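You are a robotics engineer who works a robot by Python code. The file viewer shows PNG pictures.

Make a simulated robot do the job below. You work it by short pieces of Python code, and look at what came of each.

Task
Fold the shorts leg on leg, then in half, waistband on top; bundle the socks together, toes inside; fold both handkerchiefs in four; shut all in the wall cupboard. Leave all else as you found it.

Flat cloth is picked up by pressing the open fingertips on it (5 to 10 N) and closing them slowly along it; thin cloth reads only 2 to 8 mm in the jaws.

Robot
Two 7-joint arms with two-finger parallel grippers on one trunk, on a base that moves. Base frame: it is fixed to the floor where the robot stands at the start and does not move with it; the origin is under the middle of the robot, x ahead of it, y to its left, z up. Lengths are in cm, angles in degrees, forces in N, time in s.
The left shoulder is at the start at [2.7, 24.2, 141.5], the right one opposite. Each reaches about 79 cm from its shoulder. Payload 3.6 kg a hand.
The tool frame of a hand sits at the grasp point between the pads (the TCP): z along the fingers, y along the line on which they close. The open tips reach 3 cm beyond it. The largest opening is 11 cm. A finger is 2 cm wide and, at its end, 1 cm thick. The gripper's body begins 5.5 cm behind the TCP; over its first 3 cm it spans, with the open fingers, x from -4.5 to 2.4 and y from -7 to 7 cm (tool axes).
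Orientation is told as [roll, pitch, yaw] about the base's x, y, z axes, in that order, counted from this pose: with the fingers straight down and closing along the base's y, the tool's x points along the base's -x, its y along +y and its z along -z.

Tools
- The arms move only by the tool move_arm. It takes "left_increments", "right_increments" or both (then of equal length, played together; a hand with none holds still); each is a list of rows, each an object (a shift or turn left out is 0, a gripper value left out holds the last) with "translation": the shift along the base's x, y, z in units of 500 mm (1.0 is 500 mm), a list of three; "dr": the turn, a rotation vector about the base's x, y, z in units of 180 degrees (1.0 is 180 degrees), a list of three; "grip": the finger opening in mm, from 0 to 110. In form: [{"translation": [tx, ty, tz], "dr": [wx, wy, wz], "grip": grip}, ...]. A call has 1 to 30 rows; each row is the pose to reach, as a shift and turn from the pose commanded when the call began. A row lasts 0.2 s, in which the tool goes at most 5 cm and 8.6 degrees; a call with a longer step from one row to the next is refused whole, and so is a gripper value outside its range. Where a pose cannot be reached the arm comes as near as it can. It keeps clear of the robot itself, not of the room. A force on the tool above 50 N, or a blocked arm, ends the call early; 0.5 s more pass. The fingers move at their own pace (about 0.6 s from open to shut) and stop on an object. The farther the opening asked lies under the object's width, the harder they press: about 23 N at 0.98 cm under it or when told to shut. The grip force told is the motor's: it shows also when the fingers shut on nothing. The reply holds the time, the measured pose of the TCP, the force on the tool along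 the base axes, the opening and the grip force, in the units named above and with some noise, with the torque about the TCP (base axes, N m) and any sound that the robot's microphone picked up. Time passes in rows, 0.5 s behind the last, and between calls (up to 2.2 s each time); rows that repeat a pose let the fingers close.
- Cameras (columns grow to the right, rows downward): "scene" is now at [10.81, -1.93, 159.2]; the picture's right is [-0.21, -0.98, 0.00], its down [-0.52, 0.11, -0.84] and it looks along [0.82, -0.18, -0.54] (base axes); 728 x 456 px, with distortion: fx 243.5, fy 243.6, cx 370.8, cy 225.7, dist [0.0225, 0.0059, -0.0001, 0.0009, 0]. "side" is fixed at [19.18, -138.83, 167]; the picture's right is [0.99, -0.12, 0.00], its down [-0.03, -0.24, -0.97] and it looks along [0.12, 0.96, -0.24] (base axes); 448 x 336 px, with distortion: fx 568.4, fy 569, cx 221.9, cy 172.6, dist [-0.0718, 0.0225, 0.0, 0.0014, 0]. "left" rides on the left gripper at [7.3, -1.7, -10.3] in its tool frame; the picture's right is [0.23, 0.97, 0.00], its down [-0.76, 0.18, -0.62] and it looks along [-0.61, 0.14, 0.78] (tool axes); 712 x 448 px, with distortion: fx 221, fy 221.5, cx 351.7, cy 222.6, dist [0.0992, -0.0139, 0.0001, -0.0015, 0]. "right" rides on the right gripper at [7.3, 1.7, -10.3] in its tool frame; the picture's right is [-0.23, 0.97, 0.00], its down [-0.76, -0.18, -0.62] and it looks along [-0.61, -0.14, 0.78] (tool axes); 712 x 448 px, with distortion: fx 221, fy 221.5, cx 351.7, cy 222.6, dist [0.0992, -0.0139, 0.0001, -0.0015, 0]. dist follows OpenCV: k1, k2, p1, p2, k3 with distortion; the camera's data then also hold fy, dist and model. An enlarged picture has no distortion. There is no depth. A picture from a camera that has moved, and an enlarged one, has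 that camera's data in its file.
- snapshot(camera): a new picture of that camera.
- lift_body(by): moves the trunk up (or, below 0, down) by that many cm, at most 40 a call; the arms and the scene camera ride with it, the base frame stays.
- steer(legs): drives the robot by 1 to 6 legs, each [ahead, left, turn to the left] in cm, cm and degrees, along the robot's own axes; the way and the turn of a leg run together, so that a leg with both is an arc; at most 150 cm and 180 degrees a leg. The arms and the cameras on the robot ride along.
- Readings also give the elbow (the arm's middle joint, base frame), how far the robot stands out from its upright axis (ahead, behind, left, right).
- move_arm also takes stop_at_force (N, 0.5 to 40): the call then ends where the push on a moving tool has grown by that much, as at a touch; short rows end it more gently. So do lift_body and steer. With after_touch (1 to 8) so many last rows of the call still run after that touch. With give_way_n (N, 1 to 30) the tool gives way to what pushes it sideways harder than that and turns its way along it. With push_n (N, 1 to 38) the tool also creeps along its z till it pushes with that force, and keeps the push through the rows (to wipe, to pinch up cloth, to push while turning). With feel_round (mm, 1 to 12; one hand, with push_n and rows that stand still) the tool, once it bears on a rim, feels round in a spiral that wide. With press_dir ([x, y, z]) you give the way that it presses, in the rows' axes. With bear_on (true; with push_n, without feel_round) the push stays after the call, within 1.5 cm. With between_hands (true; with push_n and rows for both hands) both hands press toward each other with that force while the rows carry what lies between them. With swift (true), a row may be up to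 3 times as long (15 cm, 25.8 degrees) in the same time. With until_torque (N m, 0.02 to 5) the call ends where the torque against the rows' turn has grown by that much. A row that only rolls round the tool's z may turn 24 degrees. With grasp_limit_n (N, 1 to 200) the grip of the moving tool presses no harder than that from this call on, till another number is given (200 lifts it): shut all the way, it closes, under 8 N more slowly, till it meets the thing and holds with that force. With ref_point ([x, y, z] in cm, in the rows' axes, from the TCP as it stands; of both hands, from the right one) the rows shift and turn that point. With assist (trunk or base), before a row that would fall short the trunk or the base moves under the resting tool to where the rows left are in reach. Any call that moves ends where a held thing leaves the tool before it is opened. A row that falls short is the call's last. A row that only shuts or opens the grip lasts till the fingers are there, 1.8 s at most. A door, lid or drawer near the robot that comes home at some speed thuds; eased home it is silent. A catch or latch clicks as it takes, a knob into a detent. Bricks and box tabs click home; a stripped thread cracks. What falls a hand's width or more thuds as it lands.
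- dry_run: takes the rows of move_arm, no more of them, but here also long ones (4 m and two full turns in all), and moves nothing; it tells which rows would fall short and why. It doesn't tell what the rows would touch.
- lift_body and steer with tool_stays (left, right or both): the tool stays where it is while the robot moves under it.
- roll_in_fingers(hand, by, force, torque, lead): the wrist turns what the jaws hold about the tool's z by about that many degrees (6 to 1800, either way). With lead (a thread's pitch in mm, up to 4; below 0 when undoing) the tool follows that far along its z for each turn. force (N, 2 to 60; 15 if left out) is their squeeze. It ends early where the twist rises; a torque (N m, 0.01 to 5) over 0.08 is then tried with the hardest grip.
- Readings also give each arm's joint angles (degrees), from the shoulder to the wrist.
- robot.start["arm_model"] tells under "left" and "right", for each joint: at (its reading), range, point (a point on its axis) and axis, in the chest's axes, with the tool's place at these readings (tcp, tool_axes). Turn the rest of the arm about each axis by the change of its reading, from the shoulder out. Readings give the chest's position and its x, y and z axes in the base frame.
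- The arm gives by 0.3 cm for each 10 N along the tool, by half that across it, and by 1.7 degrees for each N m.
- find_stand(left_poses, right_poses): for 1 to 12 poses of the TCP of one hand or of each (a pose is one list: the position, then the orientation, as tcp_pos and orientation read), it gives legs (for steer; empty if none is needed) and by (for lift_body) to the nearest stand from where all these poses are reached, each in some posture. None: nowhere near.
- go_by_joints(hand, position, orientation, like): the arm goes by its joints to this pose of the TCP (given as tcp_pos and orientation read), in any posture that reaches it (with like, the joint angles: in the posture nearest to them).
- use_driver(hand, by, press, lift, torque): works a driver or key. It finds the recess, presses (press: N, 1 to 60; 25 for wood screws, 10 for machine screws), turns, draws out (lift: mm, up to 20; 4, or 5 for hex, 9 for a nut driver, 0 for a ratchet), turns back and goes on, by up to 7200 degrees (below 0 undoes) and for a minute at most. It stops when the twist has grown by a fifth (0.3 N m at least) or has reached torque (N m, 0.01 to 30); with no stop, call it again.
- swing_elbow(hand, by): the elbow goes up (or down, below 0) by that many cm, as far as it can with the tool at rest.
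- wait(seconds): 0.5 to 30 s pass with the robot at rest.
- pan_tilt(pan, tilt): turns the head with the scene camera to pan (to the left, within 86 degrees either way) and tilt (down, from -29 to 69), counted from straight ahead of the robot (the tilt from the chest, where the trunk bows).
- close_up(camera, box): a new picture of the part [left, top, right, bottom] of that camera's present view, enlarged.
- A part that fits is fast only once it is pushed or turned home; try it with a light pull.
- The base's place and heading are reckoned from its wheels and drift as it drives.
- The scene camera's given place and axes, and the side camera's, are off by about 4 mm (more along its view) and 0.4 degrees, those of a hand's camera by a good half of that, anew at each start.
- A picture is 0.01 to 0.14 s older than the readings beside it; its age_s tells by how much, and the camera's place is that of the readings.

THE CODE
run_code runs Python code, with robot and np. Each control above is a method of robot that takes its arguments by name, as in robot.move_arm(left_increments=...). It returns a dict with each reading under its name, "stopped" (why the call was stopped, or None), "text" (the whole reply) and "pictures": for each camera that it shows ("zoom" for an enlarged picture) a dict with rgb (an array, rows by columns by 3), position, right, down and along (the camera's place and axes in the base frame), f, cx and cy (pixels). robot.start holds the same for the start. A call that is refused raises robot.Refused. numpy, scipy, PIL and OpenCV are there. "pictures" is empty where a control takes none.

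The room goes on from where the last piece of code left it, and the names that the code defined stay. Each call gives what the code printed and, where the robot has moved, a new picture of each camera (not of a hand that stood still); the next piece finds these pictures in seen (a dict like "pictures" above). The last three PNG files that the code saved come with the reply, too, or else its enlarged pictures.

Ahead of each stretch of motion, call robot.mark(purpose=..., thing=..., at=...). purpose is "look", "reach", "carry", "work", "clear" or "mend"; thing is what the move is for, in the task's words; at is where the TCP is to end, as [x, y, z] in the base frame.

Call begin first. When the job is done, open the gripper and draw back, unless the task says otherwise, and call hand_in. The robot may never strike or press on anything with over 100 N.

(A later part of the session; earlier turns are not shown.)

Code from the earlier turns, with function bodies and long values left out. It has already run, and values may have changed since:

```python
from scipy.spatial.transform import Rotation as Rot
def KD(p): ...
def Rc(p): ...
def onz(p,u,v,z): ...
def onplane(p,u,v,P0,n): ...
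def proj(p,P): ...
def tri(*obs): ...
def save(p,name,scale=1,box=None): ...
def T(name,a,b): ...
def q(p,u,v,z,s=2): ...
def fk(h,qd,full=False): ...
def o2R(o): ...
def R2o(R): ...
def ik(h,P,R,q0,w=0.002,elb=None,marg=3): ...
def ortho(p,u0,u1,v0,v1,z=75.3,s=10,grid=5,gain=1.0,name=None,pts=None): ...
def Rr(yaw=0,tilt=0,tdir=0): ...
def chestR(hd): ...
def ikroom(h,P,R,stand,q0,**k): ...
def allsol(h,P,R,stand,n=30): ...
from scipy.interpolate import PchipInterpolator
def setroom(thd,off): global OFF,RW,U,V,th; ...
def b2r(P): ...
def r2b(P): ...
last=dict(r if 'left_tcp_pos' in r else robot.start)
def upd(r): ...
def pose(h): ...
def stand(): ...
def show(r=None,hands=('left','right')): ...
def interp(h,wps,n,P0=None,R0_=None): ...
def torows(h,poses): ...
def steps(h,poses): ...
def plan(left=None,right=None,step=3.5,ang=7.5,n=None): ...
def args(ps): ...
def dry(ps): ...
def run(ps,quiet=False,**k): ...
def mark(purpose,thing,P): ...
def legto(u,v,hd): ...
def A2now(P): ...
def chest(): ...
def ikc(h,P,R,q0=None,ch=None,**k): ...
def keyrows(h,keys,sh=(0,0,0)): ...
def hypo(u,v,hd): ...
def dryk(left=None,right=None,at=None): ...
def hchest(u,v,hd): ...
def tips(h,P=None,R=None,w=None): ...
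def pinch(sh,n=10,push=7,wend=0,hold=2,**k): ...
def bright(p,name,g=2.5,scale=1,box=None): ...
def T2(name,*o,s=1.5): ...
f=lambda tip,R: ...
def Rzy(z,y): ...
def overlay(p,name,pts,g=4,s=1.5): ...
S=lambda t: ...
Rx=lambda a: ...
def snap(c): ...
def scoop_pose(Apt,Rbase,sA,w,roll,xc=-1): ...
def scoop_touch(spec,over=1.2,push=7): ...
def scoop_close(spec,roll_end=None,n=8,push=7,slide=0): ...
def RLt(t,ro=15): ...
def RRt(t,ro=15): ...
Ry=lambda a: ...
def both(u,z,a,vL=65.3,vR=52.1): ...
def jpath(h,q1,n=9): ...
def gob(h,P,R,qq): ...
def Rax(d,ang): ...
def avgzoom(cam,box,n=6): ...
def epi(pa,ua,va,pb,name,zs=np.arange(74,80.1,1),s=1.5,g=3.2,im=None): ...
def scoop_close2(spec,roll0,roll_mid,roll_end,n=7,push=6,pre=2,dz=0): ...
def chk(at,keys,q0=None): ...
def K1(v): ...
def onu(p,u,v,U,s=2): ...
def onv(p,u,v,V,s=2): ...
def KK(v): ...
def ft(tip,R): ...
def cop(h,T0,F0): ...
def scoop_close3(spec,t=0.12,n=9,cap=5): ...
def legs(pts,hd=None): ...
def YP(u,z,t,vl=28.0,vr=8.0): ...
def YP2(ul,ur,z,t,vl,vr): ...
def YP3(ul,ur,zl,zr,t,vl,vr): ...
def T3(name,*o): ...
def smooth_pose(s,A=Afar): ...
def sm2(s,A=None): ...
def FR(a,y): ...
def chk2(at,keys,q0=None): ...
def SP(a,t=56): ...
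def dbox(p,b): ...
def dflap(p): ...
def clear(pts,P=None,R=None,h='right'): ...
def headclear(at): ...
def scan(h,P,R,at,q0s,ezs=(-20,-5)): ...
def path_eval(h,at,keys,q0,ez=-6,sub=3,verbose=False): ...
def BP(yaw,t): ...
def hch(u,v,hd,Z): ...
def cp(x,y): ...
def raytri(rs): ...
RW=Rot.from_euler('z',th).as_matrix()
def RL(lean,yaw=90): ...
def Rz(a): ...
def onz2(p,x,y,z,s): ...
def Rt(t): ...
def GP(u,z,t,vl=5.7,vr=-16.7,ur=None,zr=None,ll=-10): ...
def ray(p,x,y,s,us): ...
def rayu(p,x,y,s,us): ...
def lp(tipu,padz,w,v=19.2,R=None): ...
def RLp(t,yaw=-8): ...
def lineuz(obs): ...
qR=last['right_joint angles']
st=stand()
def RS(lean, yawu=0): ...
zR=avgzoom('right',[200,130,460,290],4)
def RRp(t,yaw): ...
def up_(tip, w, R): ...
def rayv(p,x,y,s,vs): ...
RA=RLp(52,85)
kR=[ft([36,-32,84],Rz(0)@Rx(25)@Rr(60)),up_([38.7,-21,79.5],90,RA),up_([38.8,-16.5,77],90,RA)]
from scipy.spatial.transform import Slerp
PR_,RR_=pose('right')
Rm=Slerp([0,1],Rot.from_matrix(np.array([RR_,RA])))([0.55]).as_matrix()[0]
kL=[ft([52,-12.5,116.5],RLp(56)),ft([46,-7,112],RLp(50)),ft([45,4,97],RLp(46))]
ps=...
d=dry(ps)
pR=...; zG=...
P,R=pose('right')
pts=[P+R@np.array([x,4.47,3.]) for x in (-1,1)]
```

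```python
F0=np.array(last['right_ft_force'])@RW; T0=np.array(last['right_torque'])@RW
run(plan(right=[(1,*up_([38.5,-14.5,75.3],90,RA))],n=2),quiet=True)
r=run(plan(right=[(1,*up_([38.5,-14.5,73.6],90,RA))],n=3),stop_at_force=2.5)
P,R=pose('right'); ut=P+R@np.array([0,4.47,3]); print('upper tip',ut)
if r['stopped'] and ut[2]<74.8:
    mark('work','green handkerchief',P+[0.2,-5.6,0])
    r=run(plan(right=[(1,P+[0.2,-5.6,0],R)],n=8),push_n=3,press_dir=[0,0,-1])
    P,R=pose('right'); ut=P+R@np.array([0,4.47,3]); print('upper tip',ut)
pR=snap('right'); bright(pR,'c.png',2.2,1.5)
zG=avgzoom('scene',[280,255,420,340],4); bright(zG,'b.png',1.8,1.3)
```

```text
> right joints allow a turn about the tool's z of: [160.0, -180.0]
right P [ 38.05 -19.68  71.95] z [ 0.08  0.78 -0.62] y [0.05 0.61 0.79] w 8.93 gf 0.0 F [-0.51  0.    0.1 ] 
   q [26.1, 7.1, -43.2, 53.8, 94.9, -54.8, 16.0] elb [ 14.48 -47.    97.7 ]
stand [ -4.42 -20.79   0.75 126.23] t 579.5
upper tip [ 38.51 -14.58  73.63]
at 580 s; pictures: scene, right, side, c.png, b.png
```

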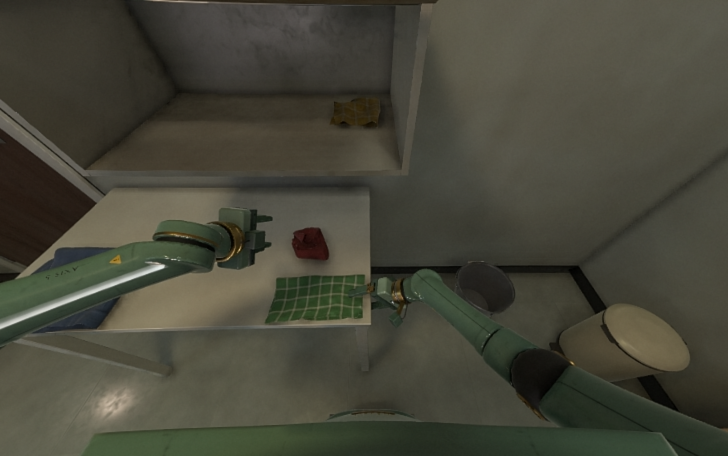

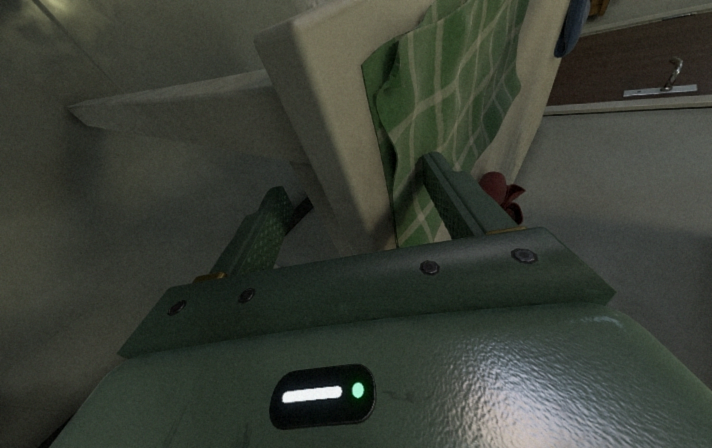

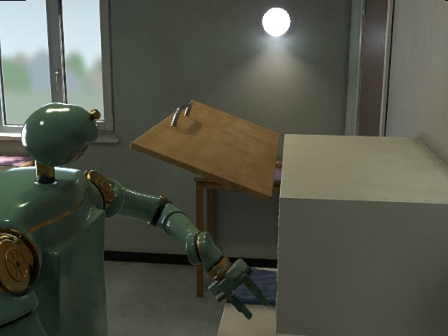

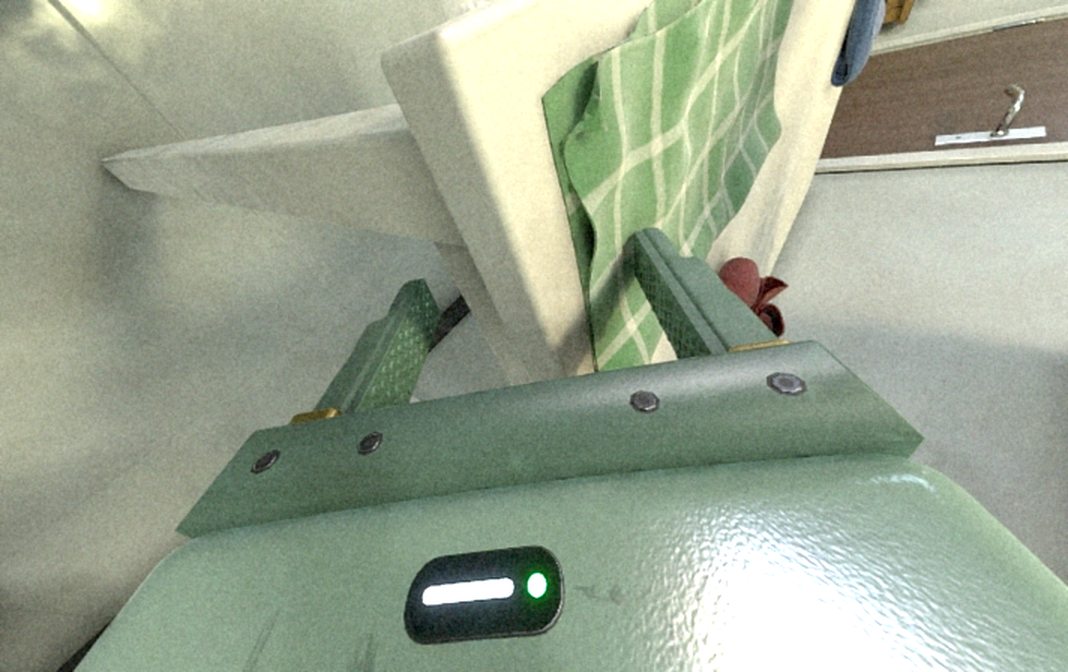

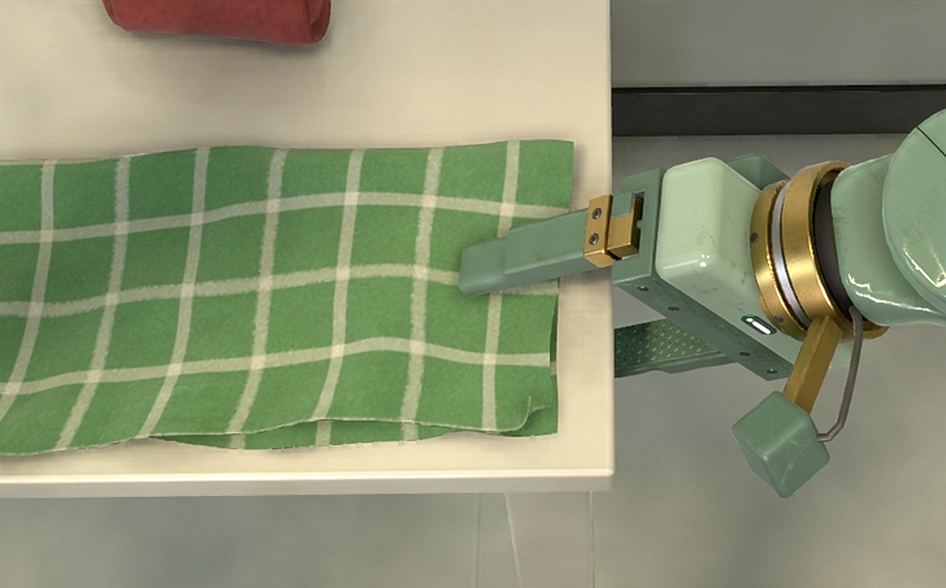

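```python
P,R=pose('right')
mark('work','green handkerchief',P+[0.2,-5.5,0])
rows=[(P,R,None)]*4+interp('right',[(1,P+[0.2,-5.5,0],R)],8)
r=run({'right':rows},push_n=3,press_dir=[0,0,-1])
P,R=pose('right'); ut=P+R@np.array([0,4.47,3]); print('upper tip',ut)
pR=snap('right'); bright(pR,'c.png',2.0,1.5)
zG=avgzoom('scene',[280,255,420,340],4); bright(zG,'b.png',1.8,1.3)
```

```text
> right joints allow a turn about the tool's z of: [160.0, -180.0]
right P [ 38.2  -25.13  71.85] z [ 0.08  0.79 -0.61] y [0.05 0.61 0.79] w 8.99 gf 1.7 F [0.09 1.14 3.2 ] 
   q [24.4, 12.8, -40.1, 56.3, 100.2, -59.4, 13.3] elb [ 13.66 -50.18  97.69]
stand [ -4.42 -20.79   0.75 126.23] t 582.3
upper tip [ 38.66 -20.04  73.55]
at 583 s; pictures: scene, right, side, c.png, b.png
```

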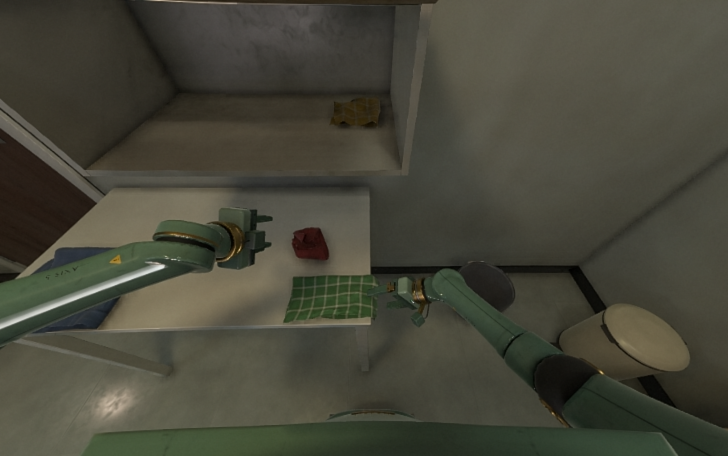

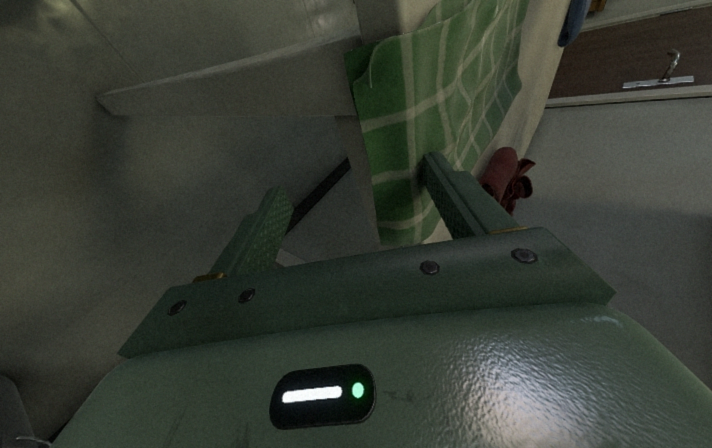

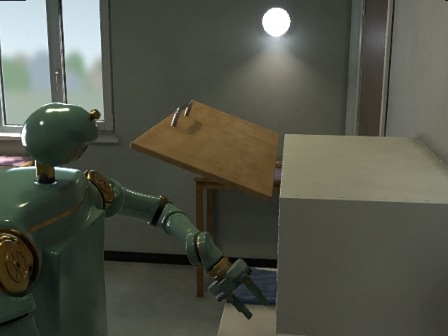

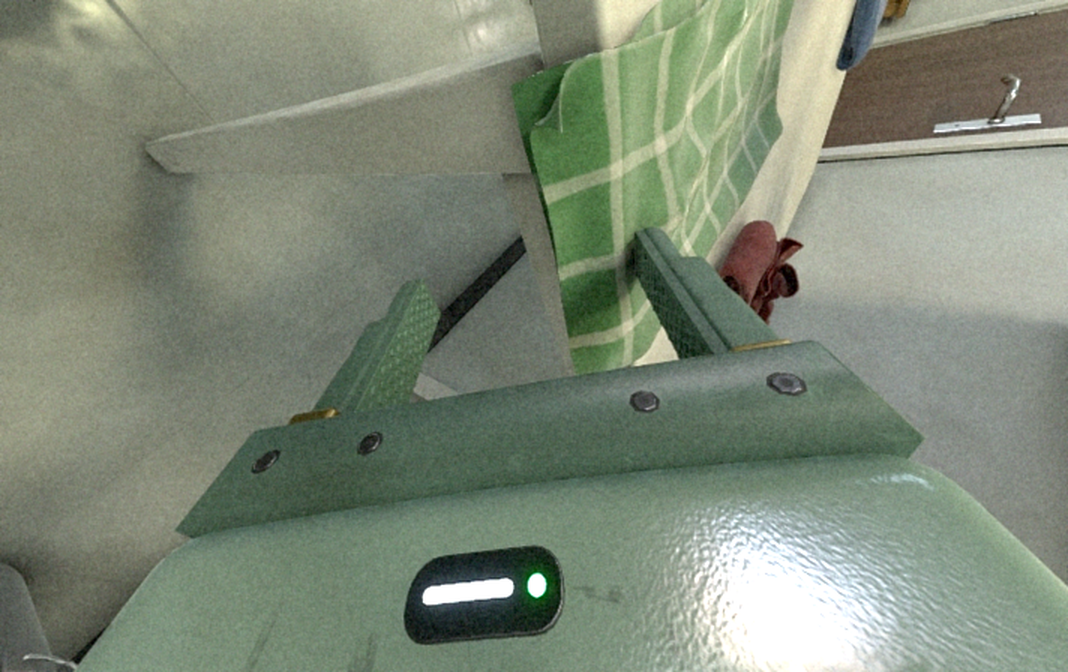

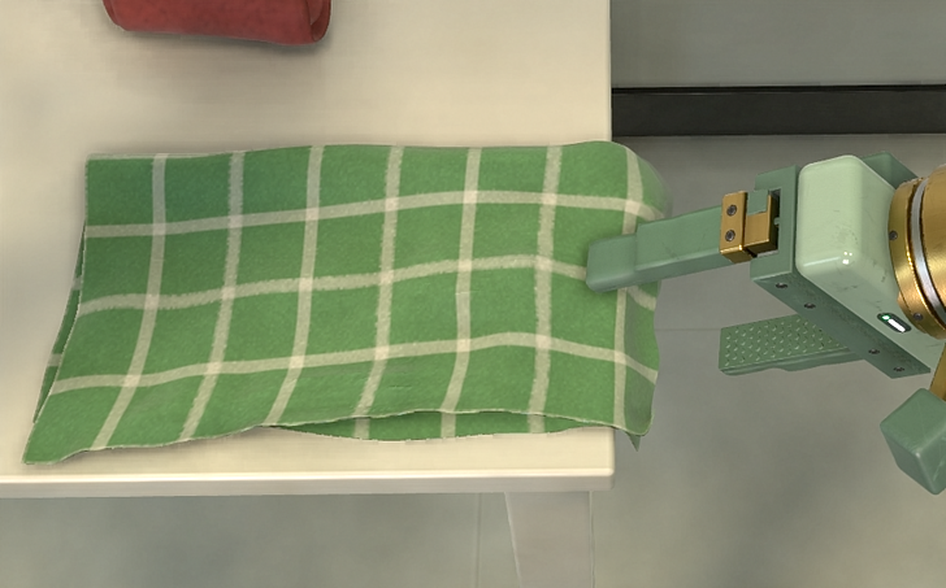

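```python
def lo_(tip,w,R):
    s=1 if R[2,1]>0 else -1
    return np.array(tip,float)-R@np.array([0,-s*w/20,3.]),R
P,R=pose('right'); lt=P+R@np.array([0,-4.5,3]); print(lt)
K=np.array([(lt[0],lt[1],lt[2],52,90),(38.3,-24.2,67.4,60,84),(38.45,-22.0,68.7,72,70),(38.55,-20.4,69.8,76,58),(38.55,-21.1,71.0,76,44),(38.55,-21.25,72.3,76,28),(38.55,-21.25,73.2,76,14)])
fK=PchipInterpolator(np.arange(len(K)),K,axis=0)
rows=[]
for t in np.linspace(0,6,13)[1:]:
    u_,v_,z_,t_,w_=fK(t); rows.append((*lo_([u_,v_,z_],w_,RLp(t_,85)),w_))
rows+=[(*lo_([38.55,-21.25,73.75],0,RLp(76,85)),0)]*3
print(steps('right',rows)); d=dry({'right':rows})
if 'every row' in d['text']:
    mark('reach','green handkerchief',rows[-1][0])
    r=run({'right':rows})
    pR=snap('right'); bright(pR,'c.png',2.0,1.5)
    zG=avgzoom('scene',[280,255,420,340],4); bright(zG,'b.png',1.8,1.3)
```

```text
[ 38.19 -25.51  66.45]
(np.float64(0.7730230549474182), np.float64(6.4500000000000055))
DRY 15 every row is in reach
  > right joints allow a turn about the tool's z of: [190.0, -160.0]
right P [ 38.33 -24.2   74.44] z [ 0.08  0.97 -0.25] y [0.02 0.25 0.97] w 0.21 gf 23.0 F [-0.31  0.55  1.6 ] 
   q [26.4, 5.1, -24.9, 36.3, 126.8, -79.6, -9.6] elb [ 15.04 -46.68  97.99]
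stand [ -4.42 -20.79   0.75 126.23] t 586.2
at 586 s; pictures: scene, right, side, c.png, b.png
```

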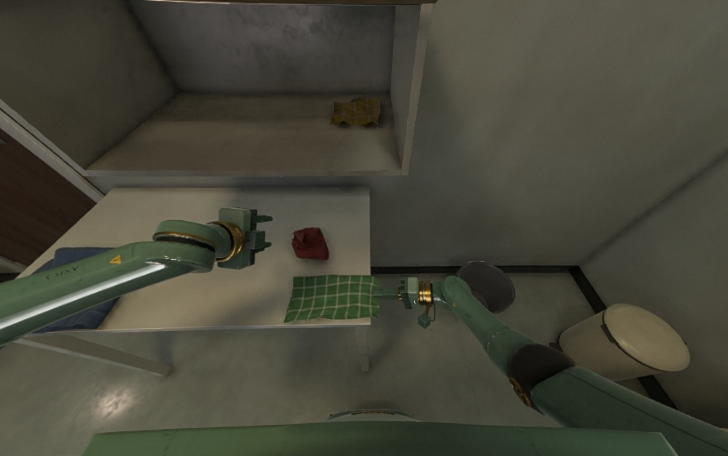

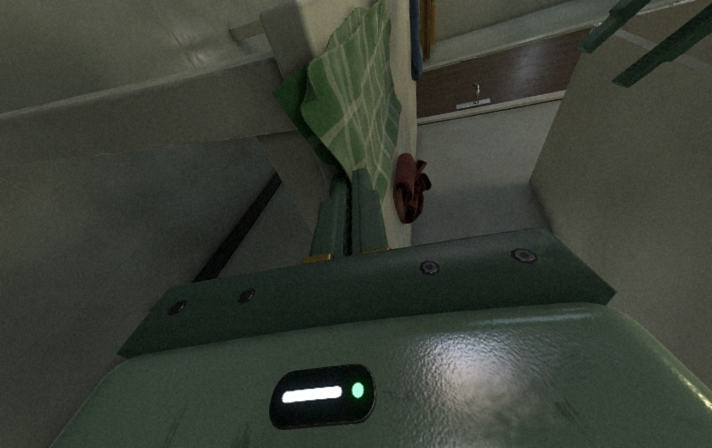

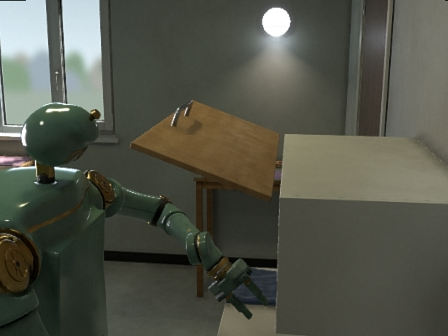

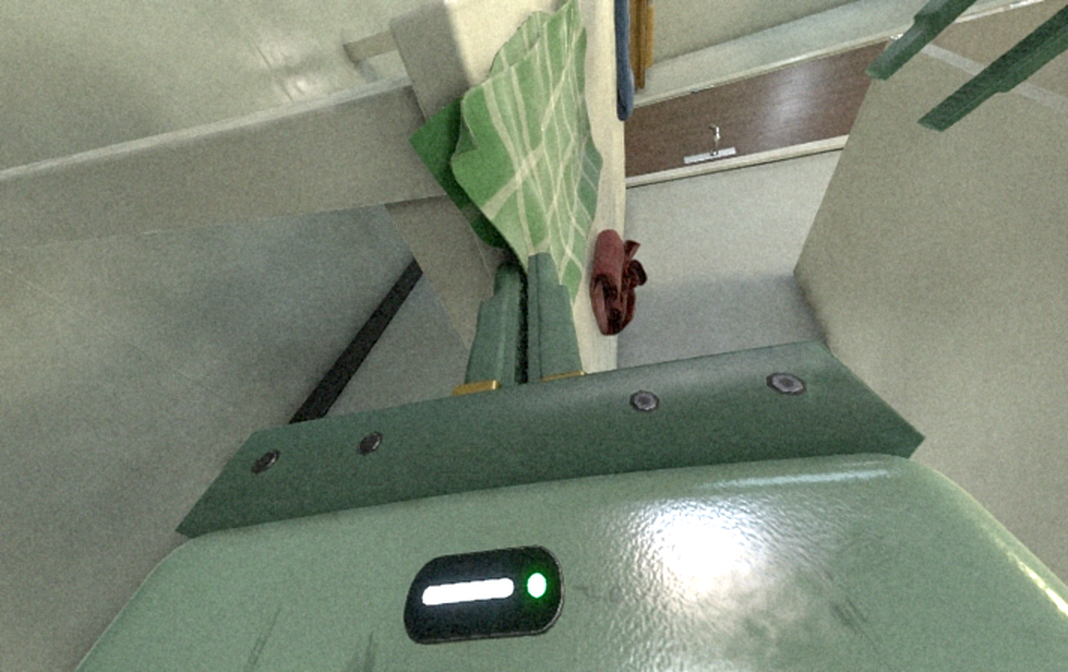

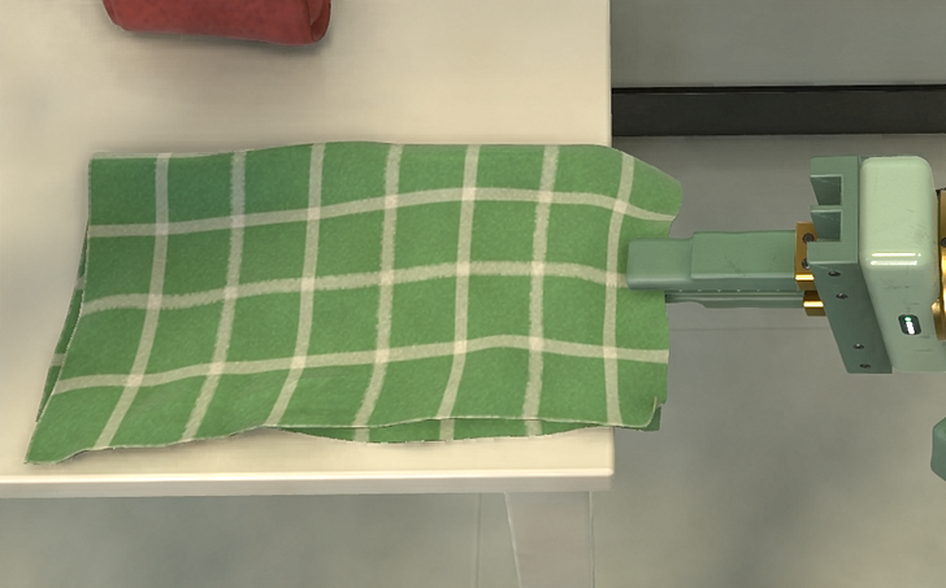

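```python
zR=avgzoom('right',[290,120,410,230],6); bright(zR,'a.png',2.6,1.6)
zG2=avgzoom('scene',[355,270,405,322],6); bright(zG2,'b.png',2.0,1.5)
```

```text
at 586 s; pictures: a.png, b.png
```

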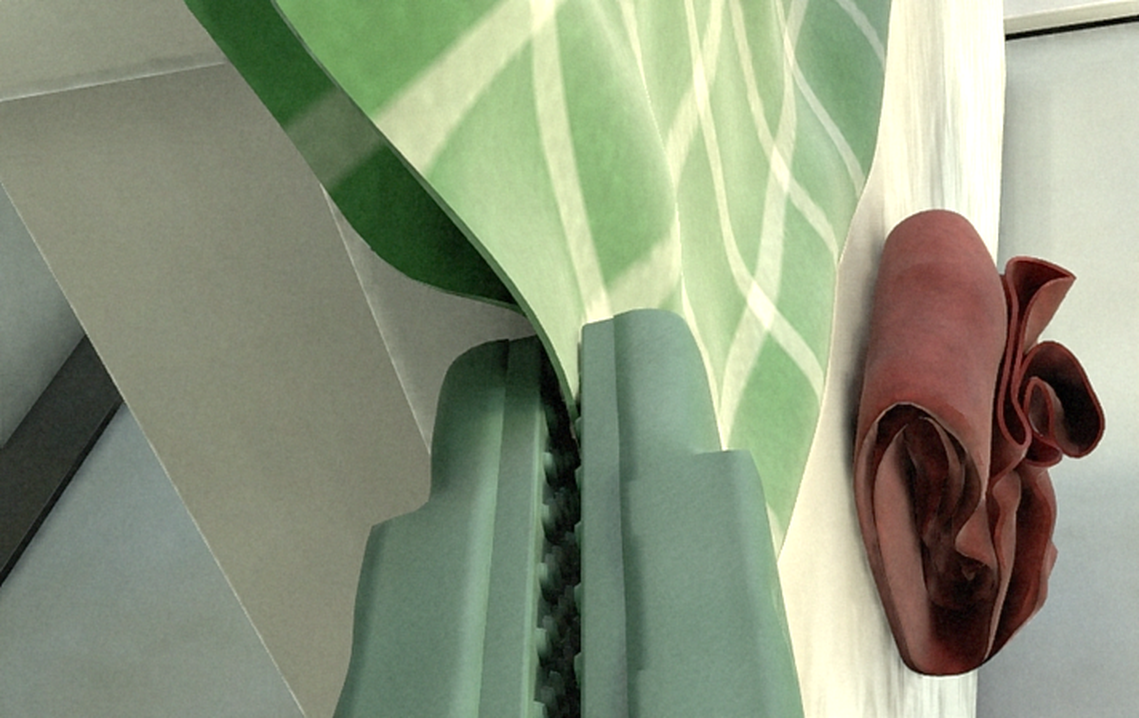

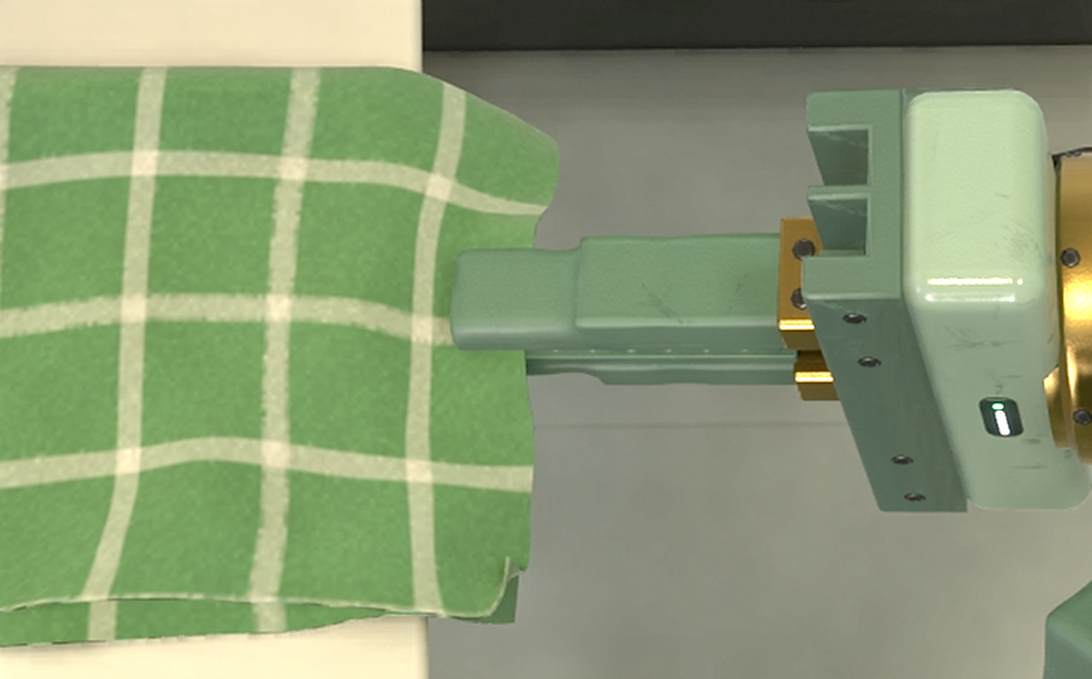

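```python
P,R=pose('right')
mark('carry','green handkerchief',P+[0,-1.2,3.5])
r=run(plan(right=[(1,P+[0,-1.2,3.5],R)],n=3))
zR=avgzoom('right',[230,40,430,230],4); bright(zR,'a.png',2.6,1.5)
zG2=avgzoom('scene',[350,265,410,325],4); bright(zG2,'b.png',2.0,1.3)
```

```text
> right joints allow a turn about the tool's z of: [190.0, -180.0]
right P [ 38.33 -25.46  77.85] z [ 0.08  0.97 -0.25] y [0.02 0.25 0.97] w 0.21 gf 23.2 F [-0.41  0.02  0.3 ] 
   q [21.5, 10.8, -26.6, 53.6, 125.2, -77.6, 0.8] elb [ 12.56 -49.71  97.21]
stand [ -4.42 -20.79   0.75 126.23] t 587.2
at 587 s; pictures: scene, right, side, a.png, b.png
```

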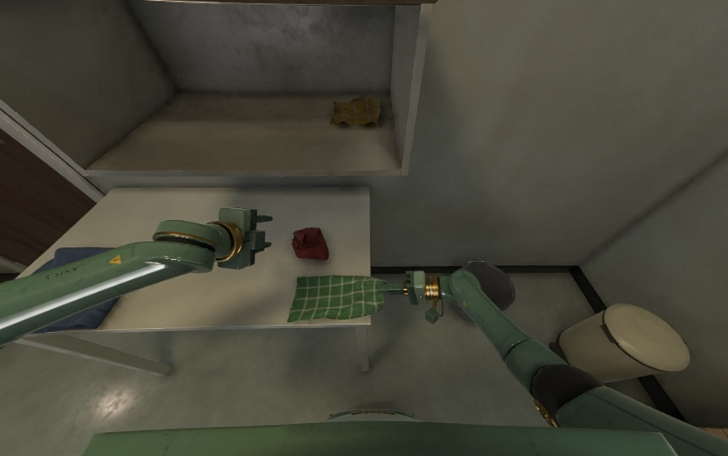

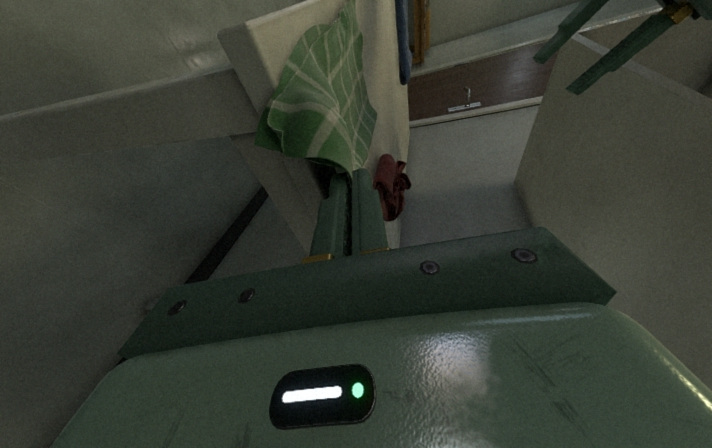

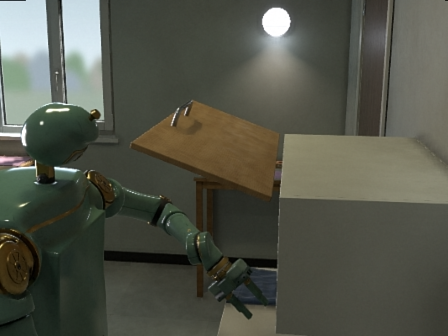

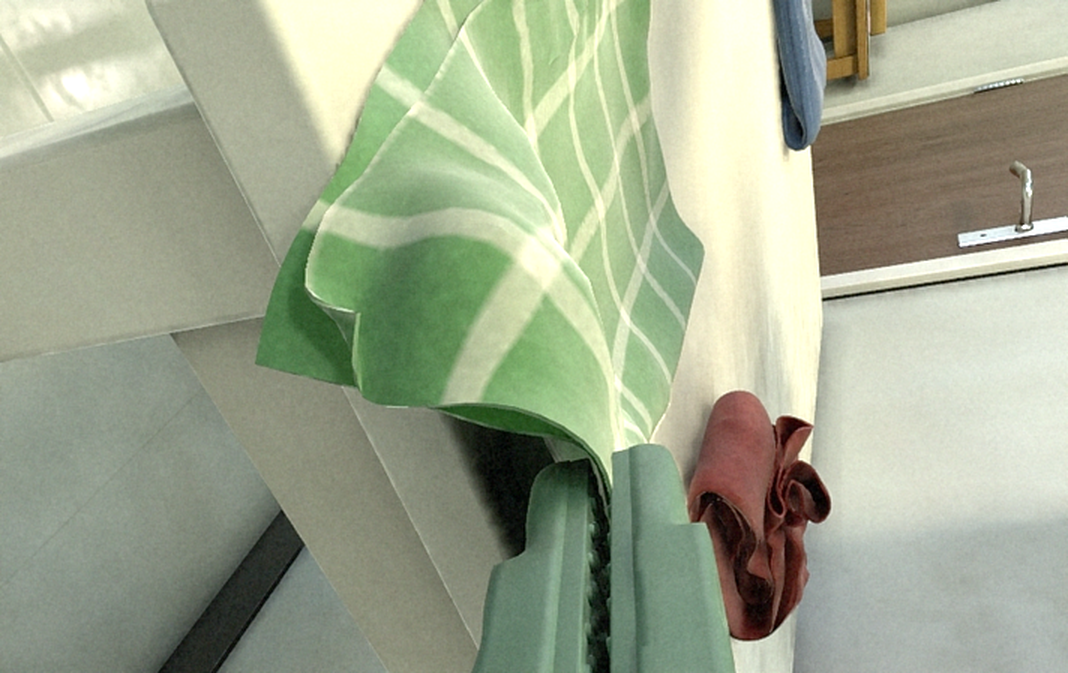

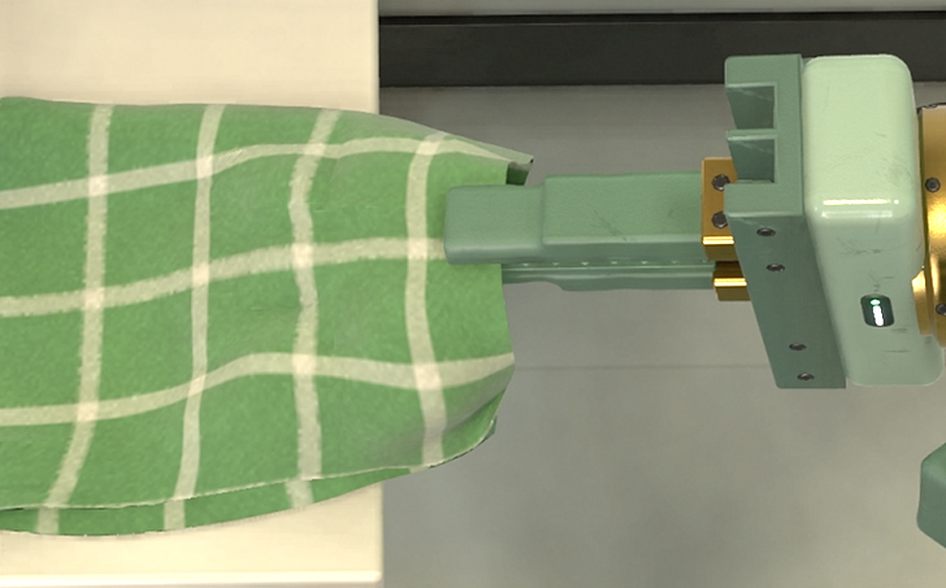

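```python
qR=last['right_joint angles']; st=stand()
kA=[ft([38.6,-18,89],RLp(70,80)),ft([39,-16,102],RLp(68,62))]
e=path_eval('right',st,kA,qR,ez=None,verbose=True); print(e); dryk(right=kA)
at=(-10,0,0)
kB=[kA[-1],ft([41,-17,113],RLp(76,25)),ft([44,-17.5,123.5],RLp(84,-8)),ft([66,-17.5,123],RLp(82,-8)),ft([61,-17.5,120.5],RLp(70,-8)),ft([56,-17.5,116.5],RLp(58,-8)),ft([54,-17.5,113.6],RLp(50,-8))]
print(path_eval('right',(*at,126.2),kB,e[3],ez=-12,verbose=True)); dryk(right=kB,at=at)
```

```text
[ 38. -21.  90.] [ 16.  14. -28.  93.  97. -66.  40.] e 0.0 elb [  9. -52.  97.] wr [ 35. -38.  97.] d 46 (13.5, 'table26')
   [ 38. -18. 103.] [ 13.   6. -27. 122.  62. -76.  85.] e 0.0 elb [  8. -47.  96.] wr [ 29. -34. 110.] d 34 (9.8, 'floor21')
(0.0, 22, (9.8, 'floor21'), array([ 13.33,   5.75, -26.52, 121.7 ,  62.14, -75.74,  85.4 ]))
None every row is in reach
   [ 38. -18. 103.] [ 23.  50. -26. 111. 108. -50.  59.] e 0.0 elb [  4. -48. 107.] wr [ 29. -34. 110.] d 39 (9.8, 'floor21')
   [ 38. -18. 114.] [ 30.  52. -32. 137.  33. -59. 149.] e 0.0 elb [  6. -48. 108.] wr [ 22. -26. 118.] d 28 (13.8, 'rw21')
   [ 41. -17. 124.] [  46.   20.  -37.  134.   19. -115.  169.] e 0.0 elb [ 16. -34. 105.] wr [ 22. -14. 126.] d 29 (7.9, 'flap25')
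   [ 63. -17. 123.] [ 73.  19. -52.  78.  15. -73. 169.] e 0.0 elb [ 24. -32. 116.] wr [ 44. -14. 126.] d 50 (3.4, 'top27')
   [ 58. -17. 122.] [ 70.  21. -48.  90.  32. -92. 169.] e 0.0 elb [ 23. -34. 115.] wr [ 41. -15. 128.] d 46 (3.0, 'flap18')
   [ 53. -17. 118.] [  61.   17.  -37.   99.   44. -111.  169.] e 0.0 elb [ 22. -32. 111.] wr [ 38. -15. 128.] d 43 (3.9, 'flap18')
   [ 52. -17. 116.] [  57.   13.  -31.  100.   49. -121.  169.] e 0.0 elb [ 21. -30. 109.] wr [ 37. -15. 128.] d 43 (4.3, 'flap18')
(0.0, 3, (3.0, 'flap18'), array([  57.32,   13.11,  -31.38,   99.71,   49.02, -121.42,  169.  ]))
(-10, 0, 0) every row is in reach
at 587 s; pictures: scene, side
```

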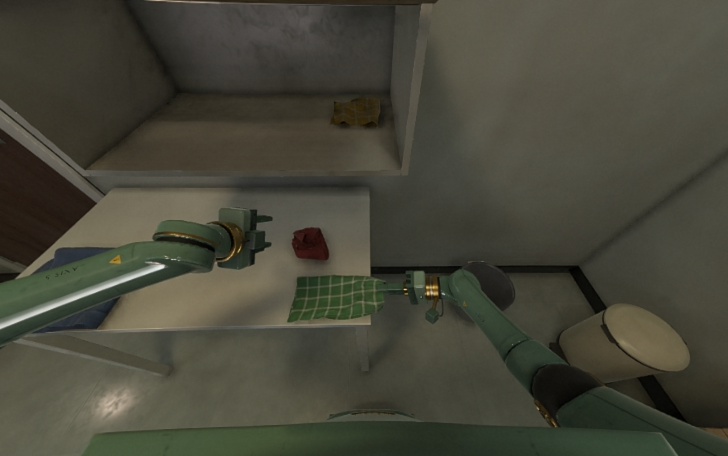

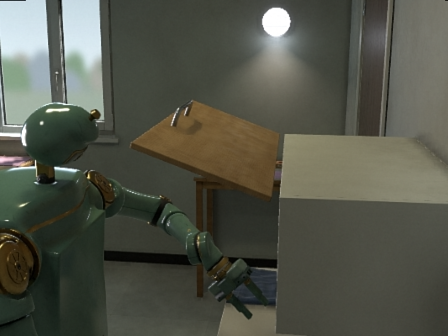

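```python
mark('carry','green handkerchief',ft([66,-17.5,123],RLp(82,-5))[0])
ps=plan(right=[(0.5,*ft([38.6,-17.5,89],RLp(70,82))),(1,*ft([39,-15,102.5],RLp(68,66)))],step=2.6)
d=dry(ps)
if 'every row' in d['text']:
    r=run(ps)
    if not r['stopped'] and last['right_width']>0.19:
        r=upd(robot.steer(legs=[legto(-10,0,0)],tool_stays='right')); show(r)
zG2=avgzoom('scene',[340,190,480,330],3); bright(zG2,'b.png',2.0,1.3)
pR=snap('right'); bright(pR,'c.png',2.4,1.5)
pL=snap('left'); bright(pL,'a.png',2.4,1.5)
```

```text
DRY 13 every row is in reach
  > right joints allow a turn about the tool's z of: [90.0, -360.0]
right P [ 37.93 -17.52 103.66] z [ 0.38  0.85 -0.37] y [0.15 0.34 0.93] w 0.21 gf 22.8 F [-0.43  0.12 -0.1 ] 
   q [23.0, 17.0, -37.4, 120.0, 64.4, -64.6, 90.8] elb [ 12.89 -52.59  97.89]
stand [ -4.42 -20.79   0.75 126.22] t 590.3
left P [37.5  24.71 99.12] z [ 0.71 -0.11 -0.69] y [ 0.69 -0.1   0.72] w 4.93 gf 0.0 F [ 0.14  0.84 -0.9 ] 
   q [43.6, 62.5, -60.5, 128.1, 43.6, -73.8, -7.8] elb [  7.4  50.5 114. ]
right P [ 37.66 -17.31 103.71] z [ 0.38  0.84 -0.38] y [0.15 0.34 0.93] w 0.21 gf 22.7 F [-0.39  0.43  0.3 ] 
   q [21.6, 42.5, -19.1, 110.0, 108.8, -62.8, 61.0] elb [  4.59 -44.72 104.3 ]
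stand [ -9.29  -0.24  -0.45 126.3 ] t 595.2
at 596 s; pictures: scene, right, left, side, b.png, c.png, a.png
```

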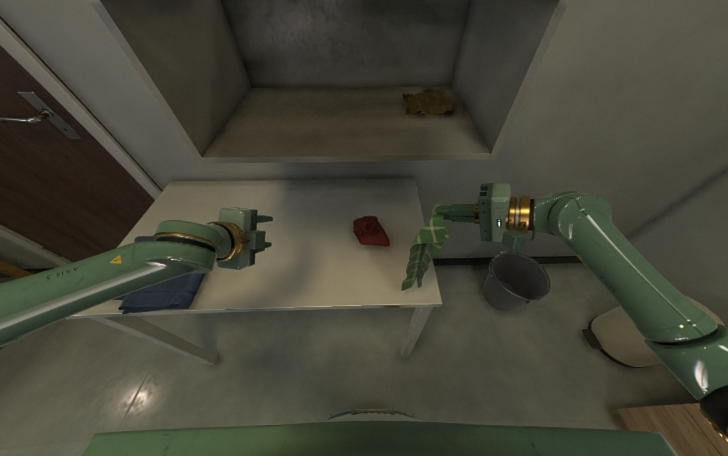

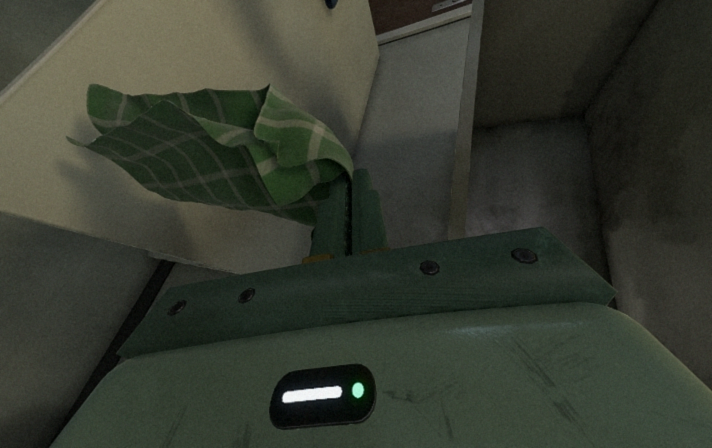

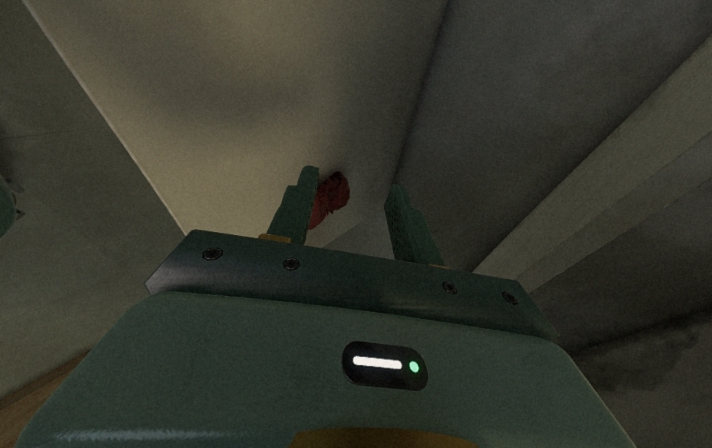

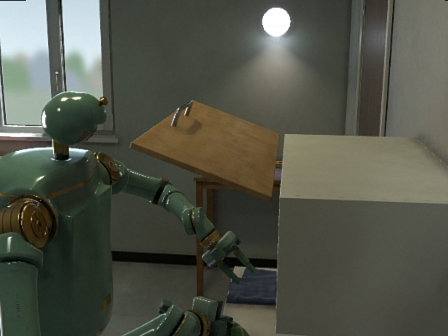

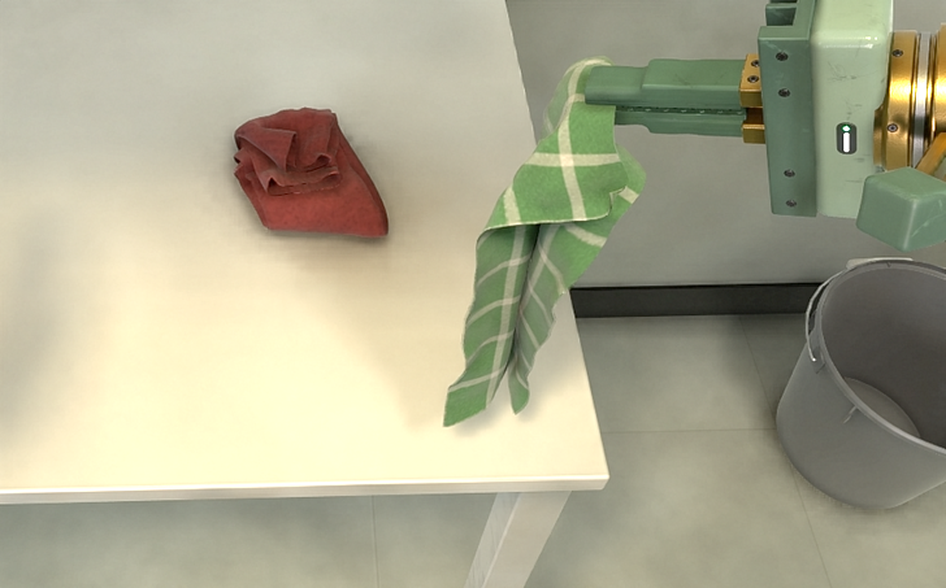

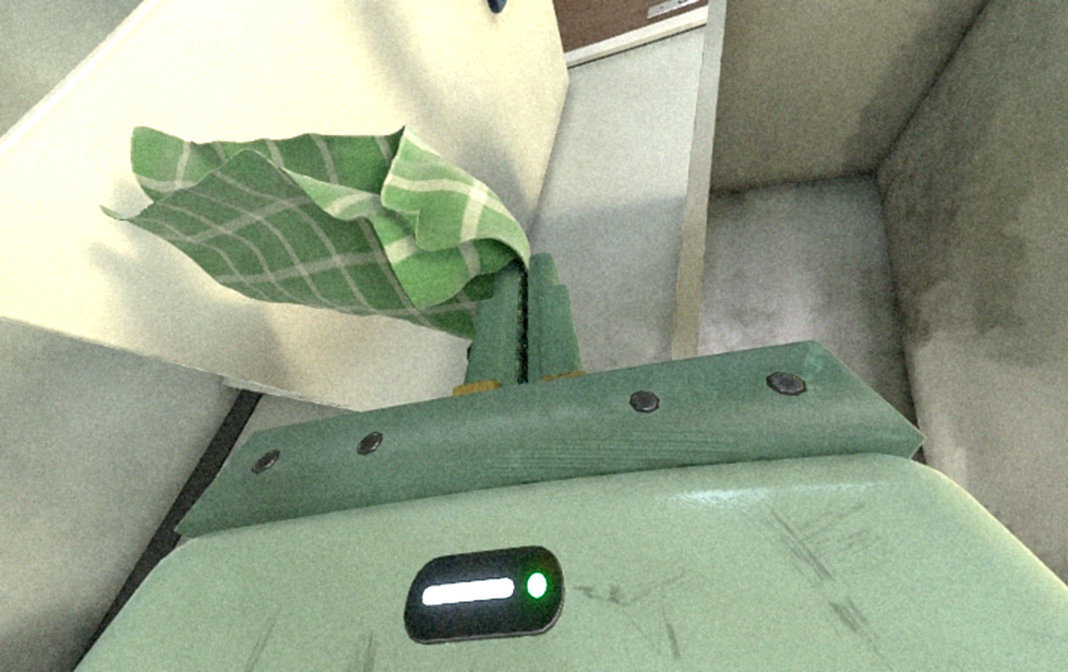

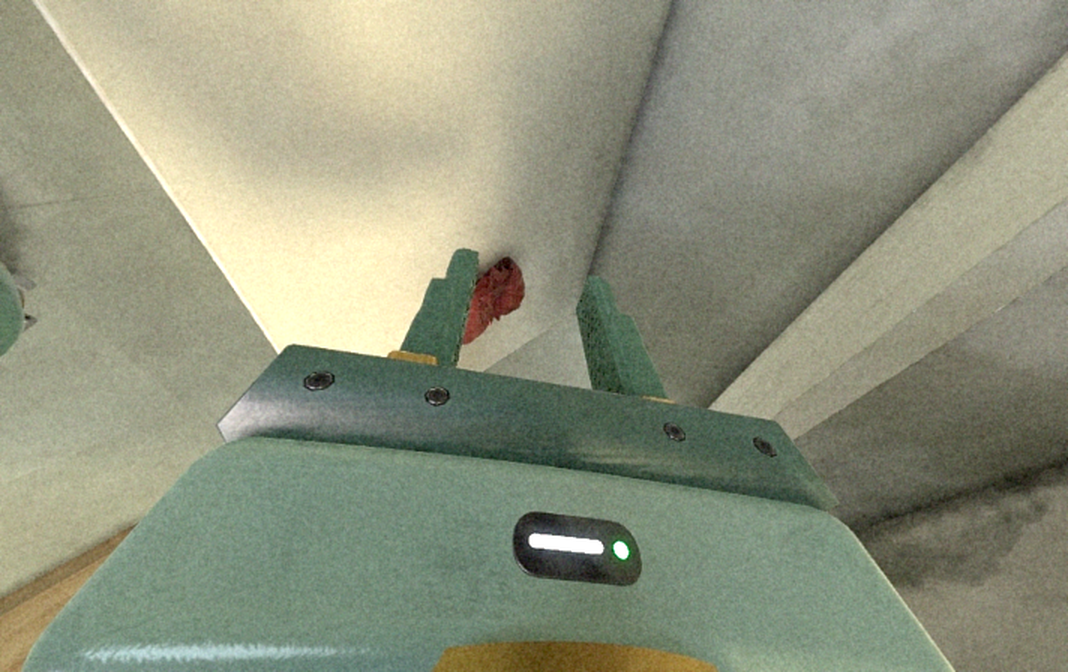

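```python
for xy in [(492,152),(202,156),(452,86),(251,87)]: print(xy,q(seen['scene'],*xy,110.8,1))
kB=[ft([41,-16.5,113],RLp(76,30)),ft([44.5,-17,124],RLp(85,-3))]
ps=plan(right=[(0.5,*kB[0]),(1,*kB[1])],step=2.6,ang=5.5)
d=dry(ps)
if 'every row' in d['text']:
    r=run(ps)
    zG2=avgzoom('scene',[380,70,540,260],3); bright(zG2,'b.png',2.2,1.5)
    pR=snap('right'); bright(pR,'c.png',2.4,1.5)
    zD=avgzoom('side',[190,190,300,336],3); bright(zD,'a.png',2.4,1.6)
```

```text
(492, 152) [ 49.43 -26.74 110.8 ]
(202, 156) [ 48.33  35.14 110.8 ]
(452, 86) [ 84.72 -25.78 110.8 ]
(251, 87) [ 84.22  35.7  110.8 ]
DRY 16 every row is in reach
  > right joints allow a turn about the tool's z of: [40.0, -360.0]
right P [ 41.64 -16.8  124.25] z [ 0.99 -0.05 -0.09] y [ 0.09 -0.01  1.  ] w 0.21 gf 23.1 F [-0.43  0.12  0.3 ] 
   q [34.5, 3.6, -21.9, 134.8, 11.5, -98.5, 139.0] elb [ 13.05 -25.27 100.3 ]
stand [ -9.29  -0.25  -0.45 126.29] t 599.5
at 601 s; pictures: scene, right, side, b.png, c.png, a.png
```

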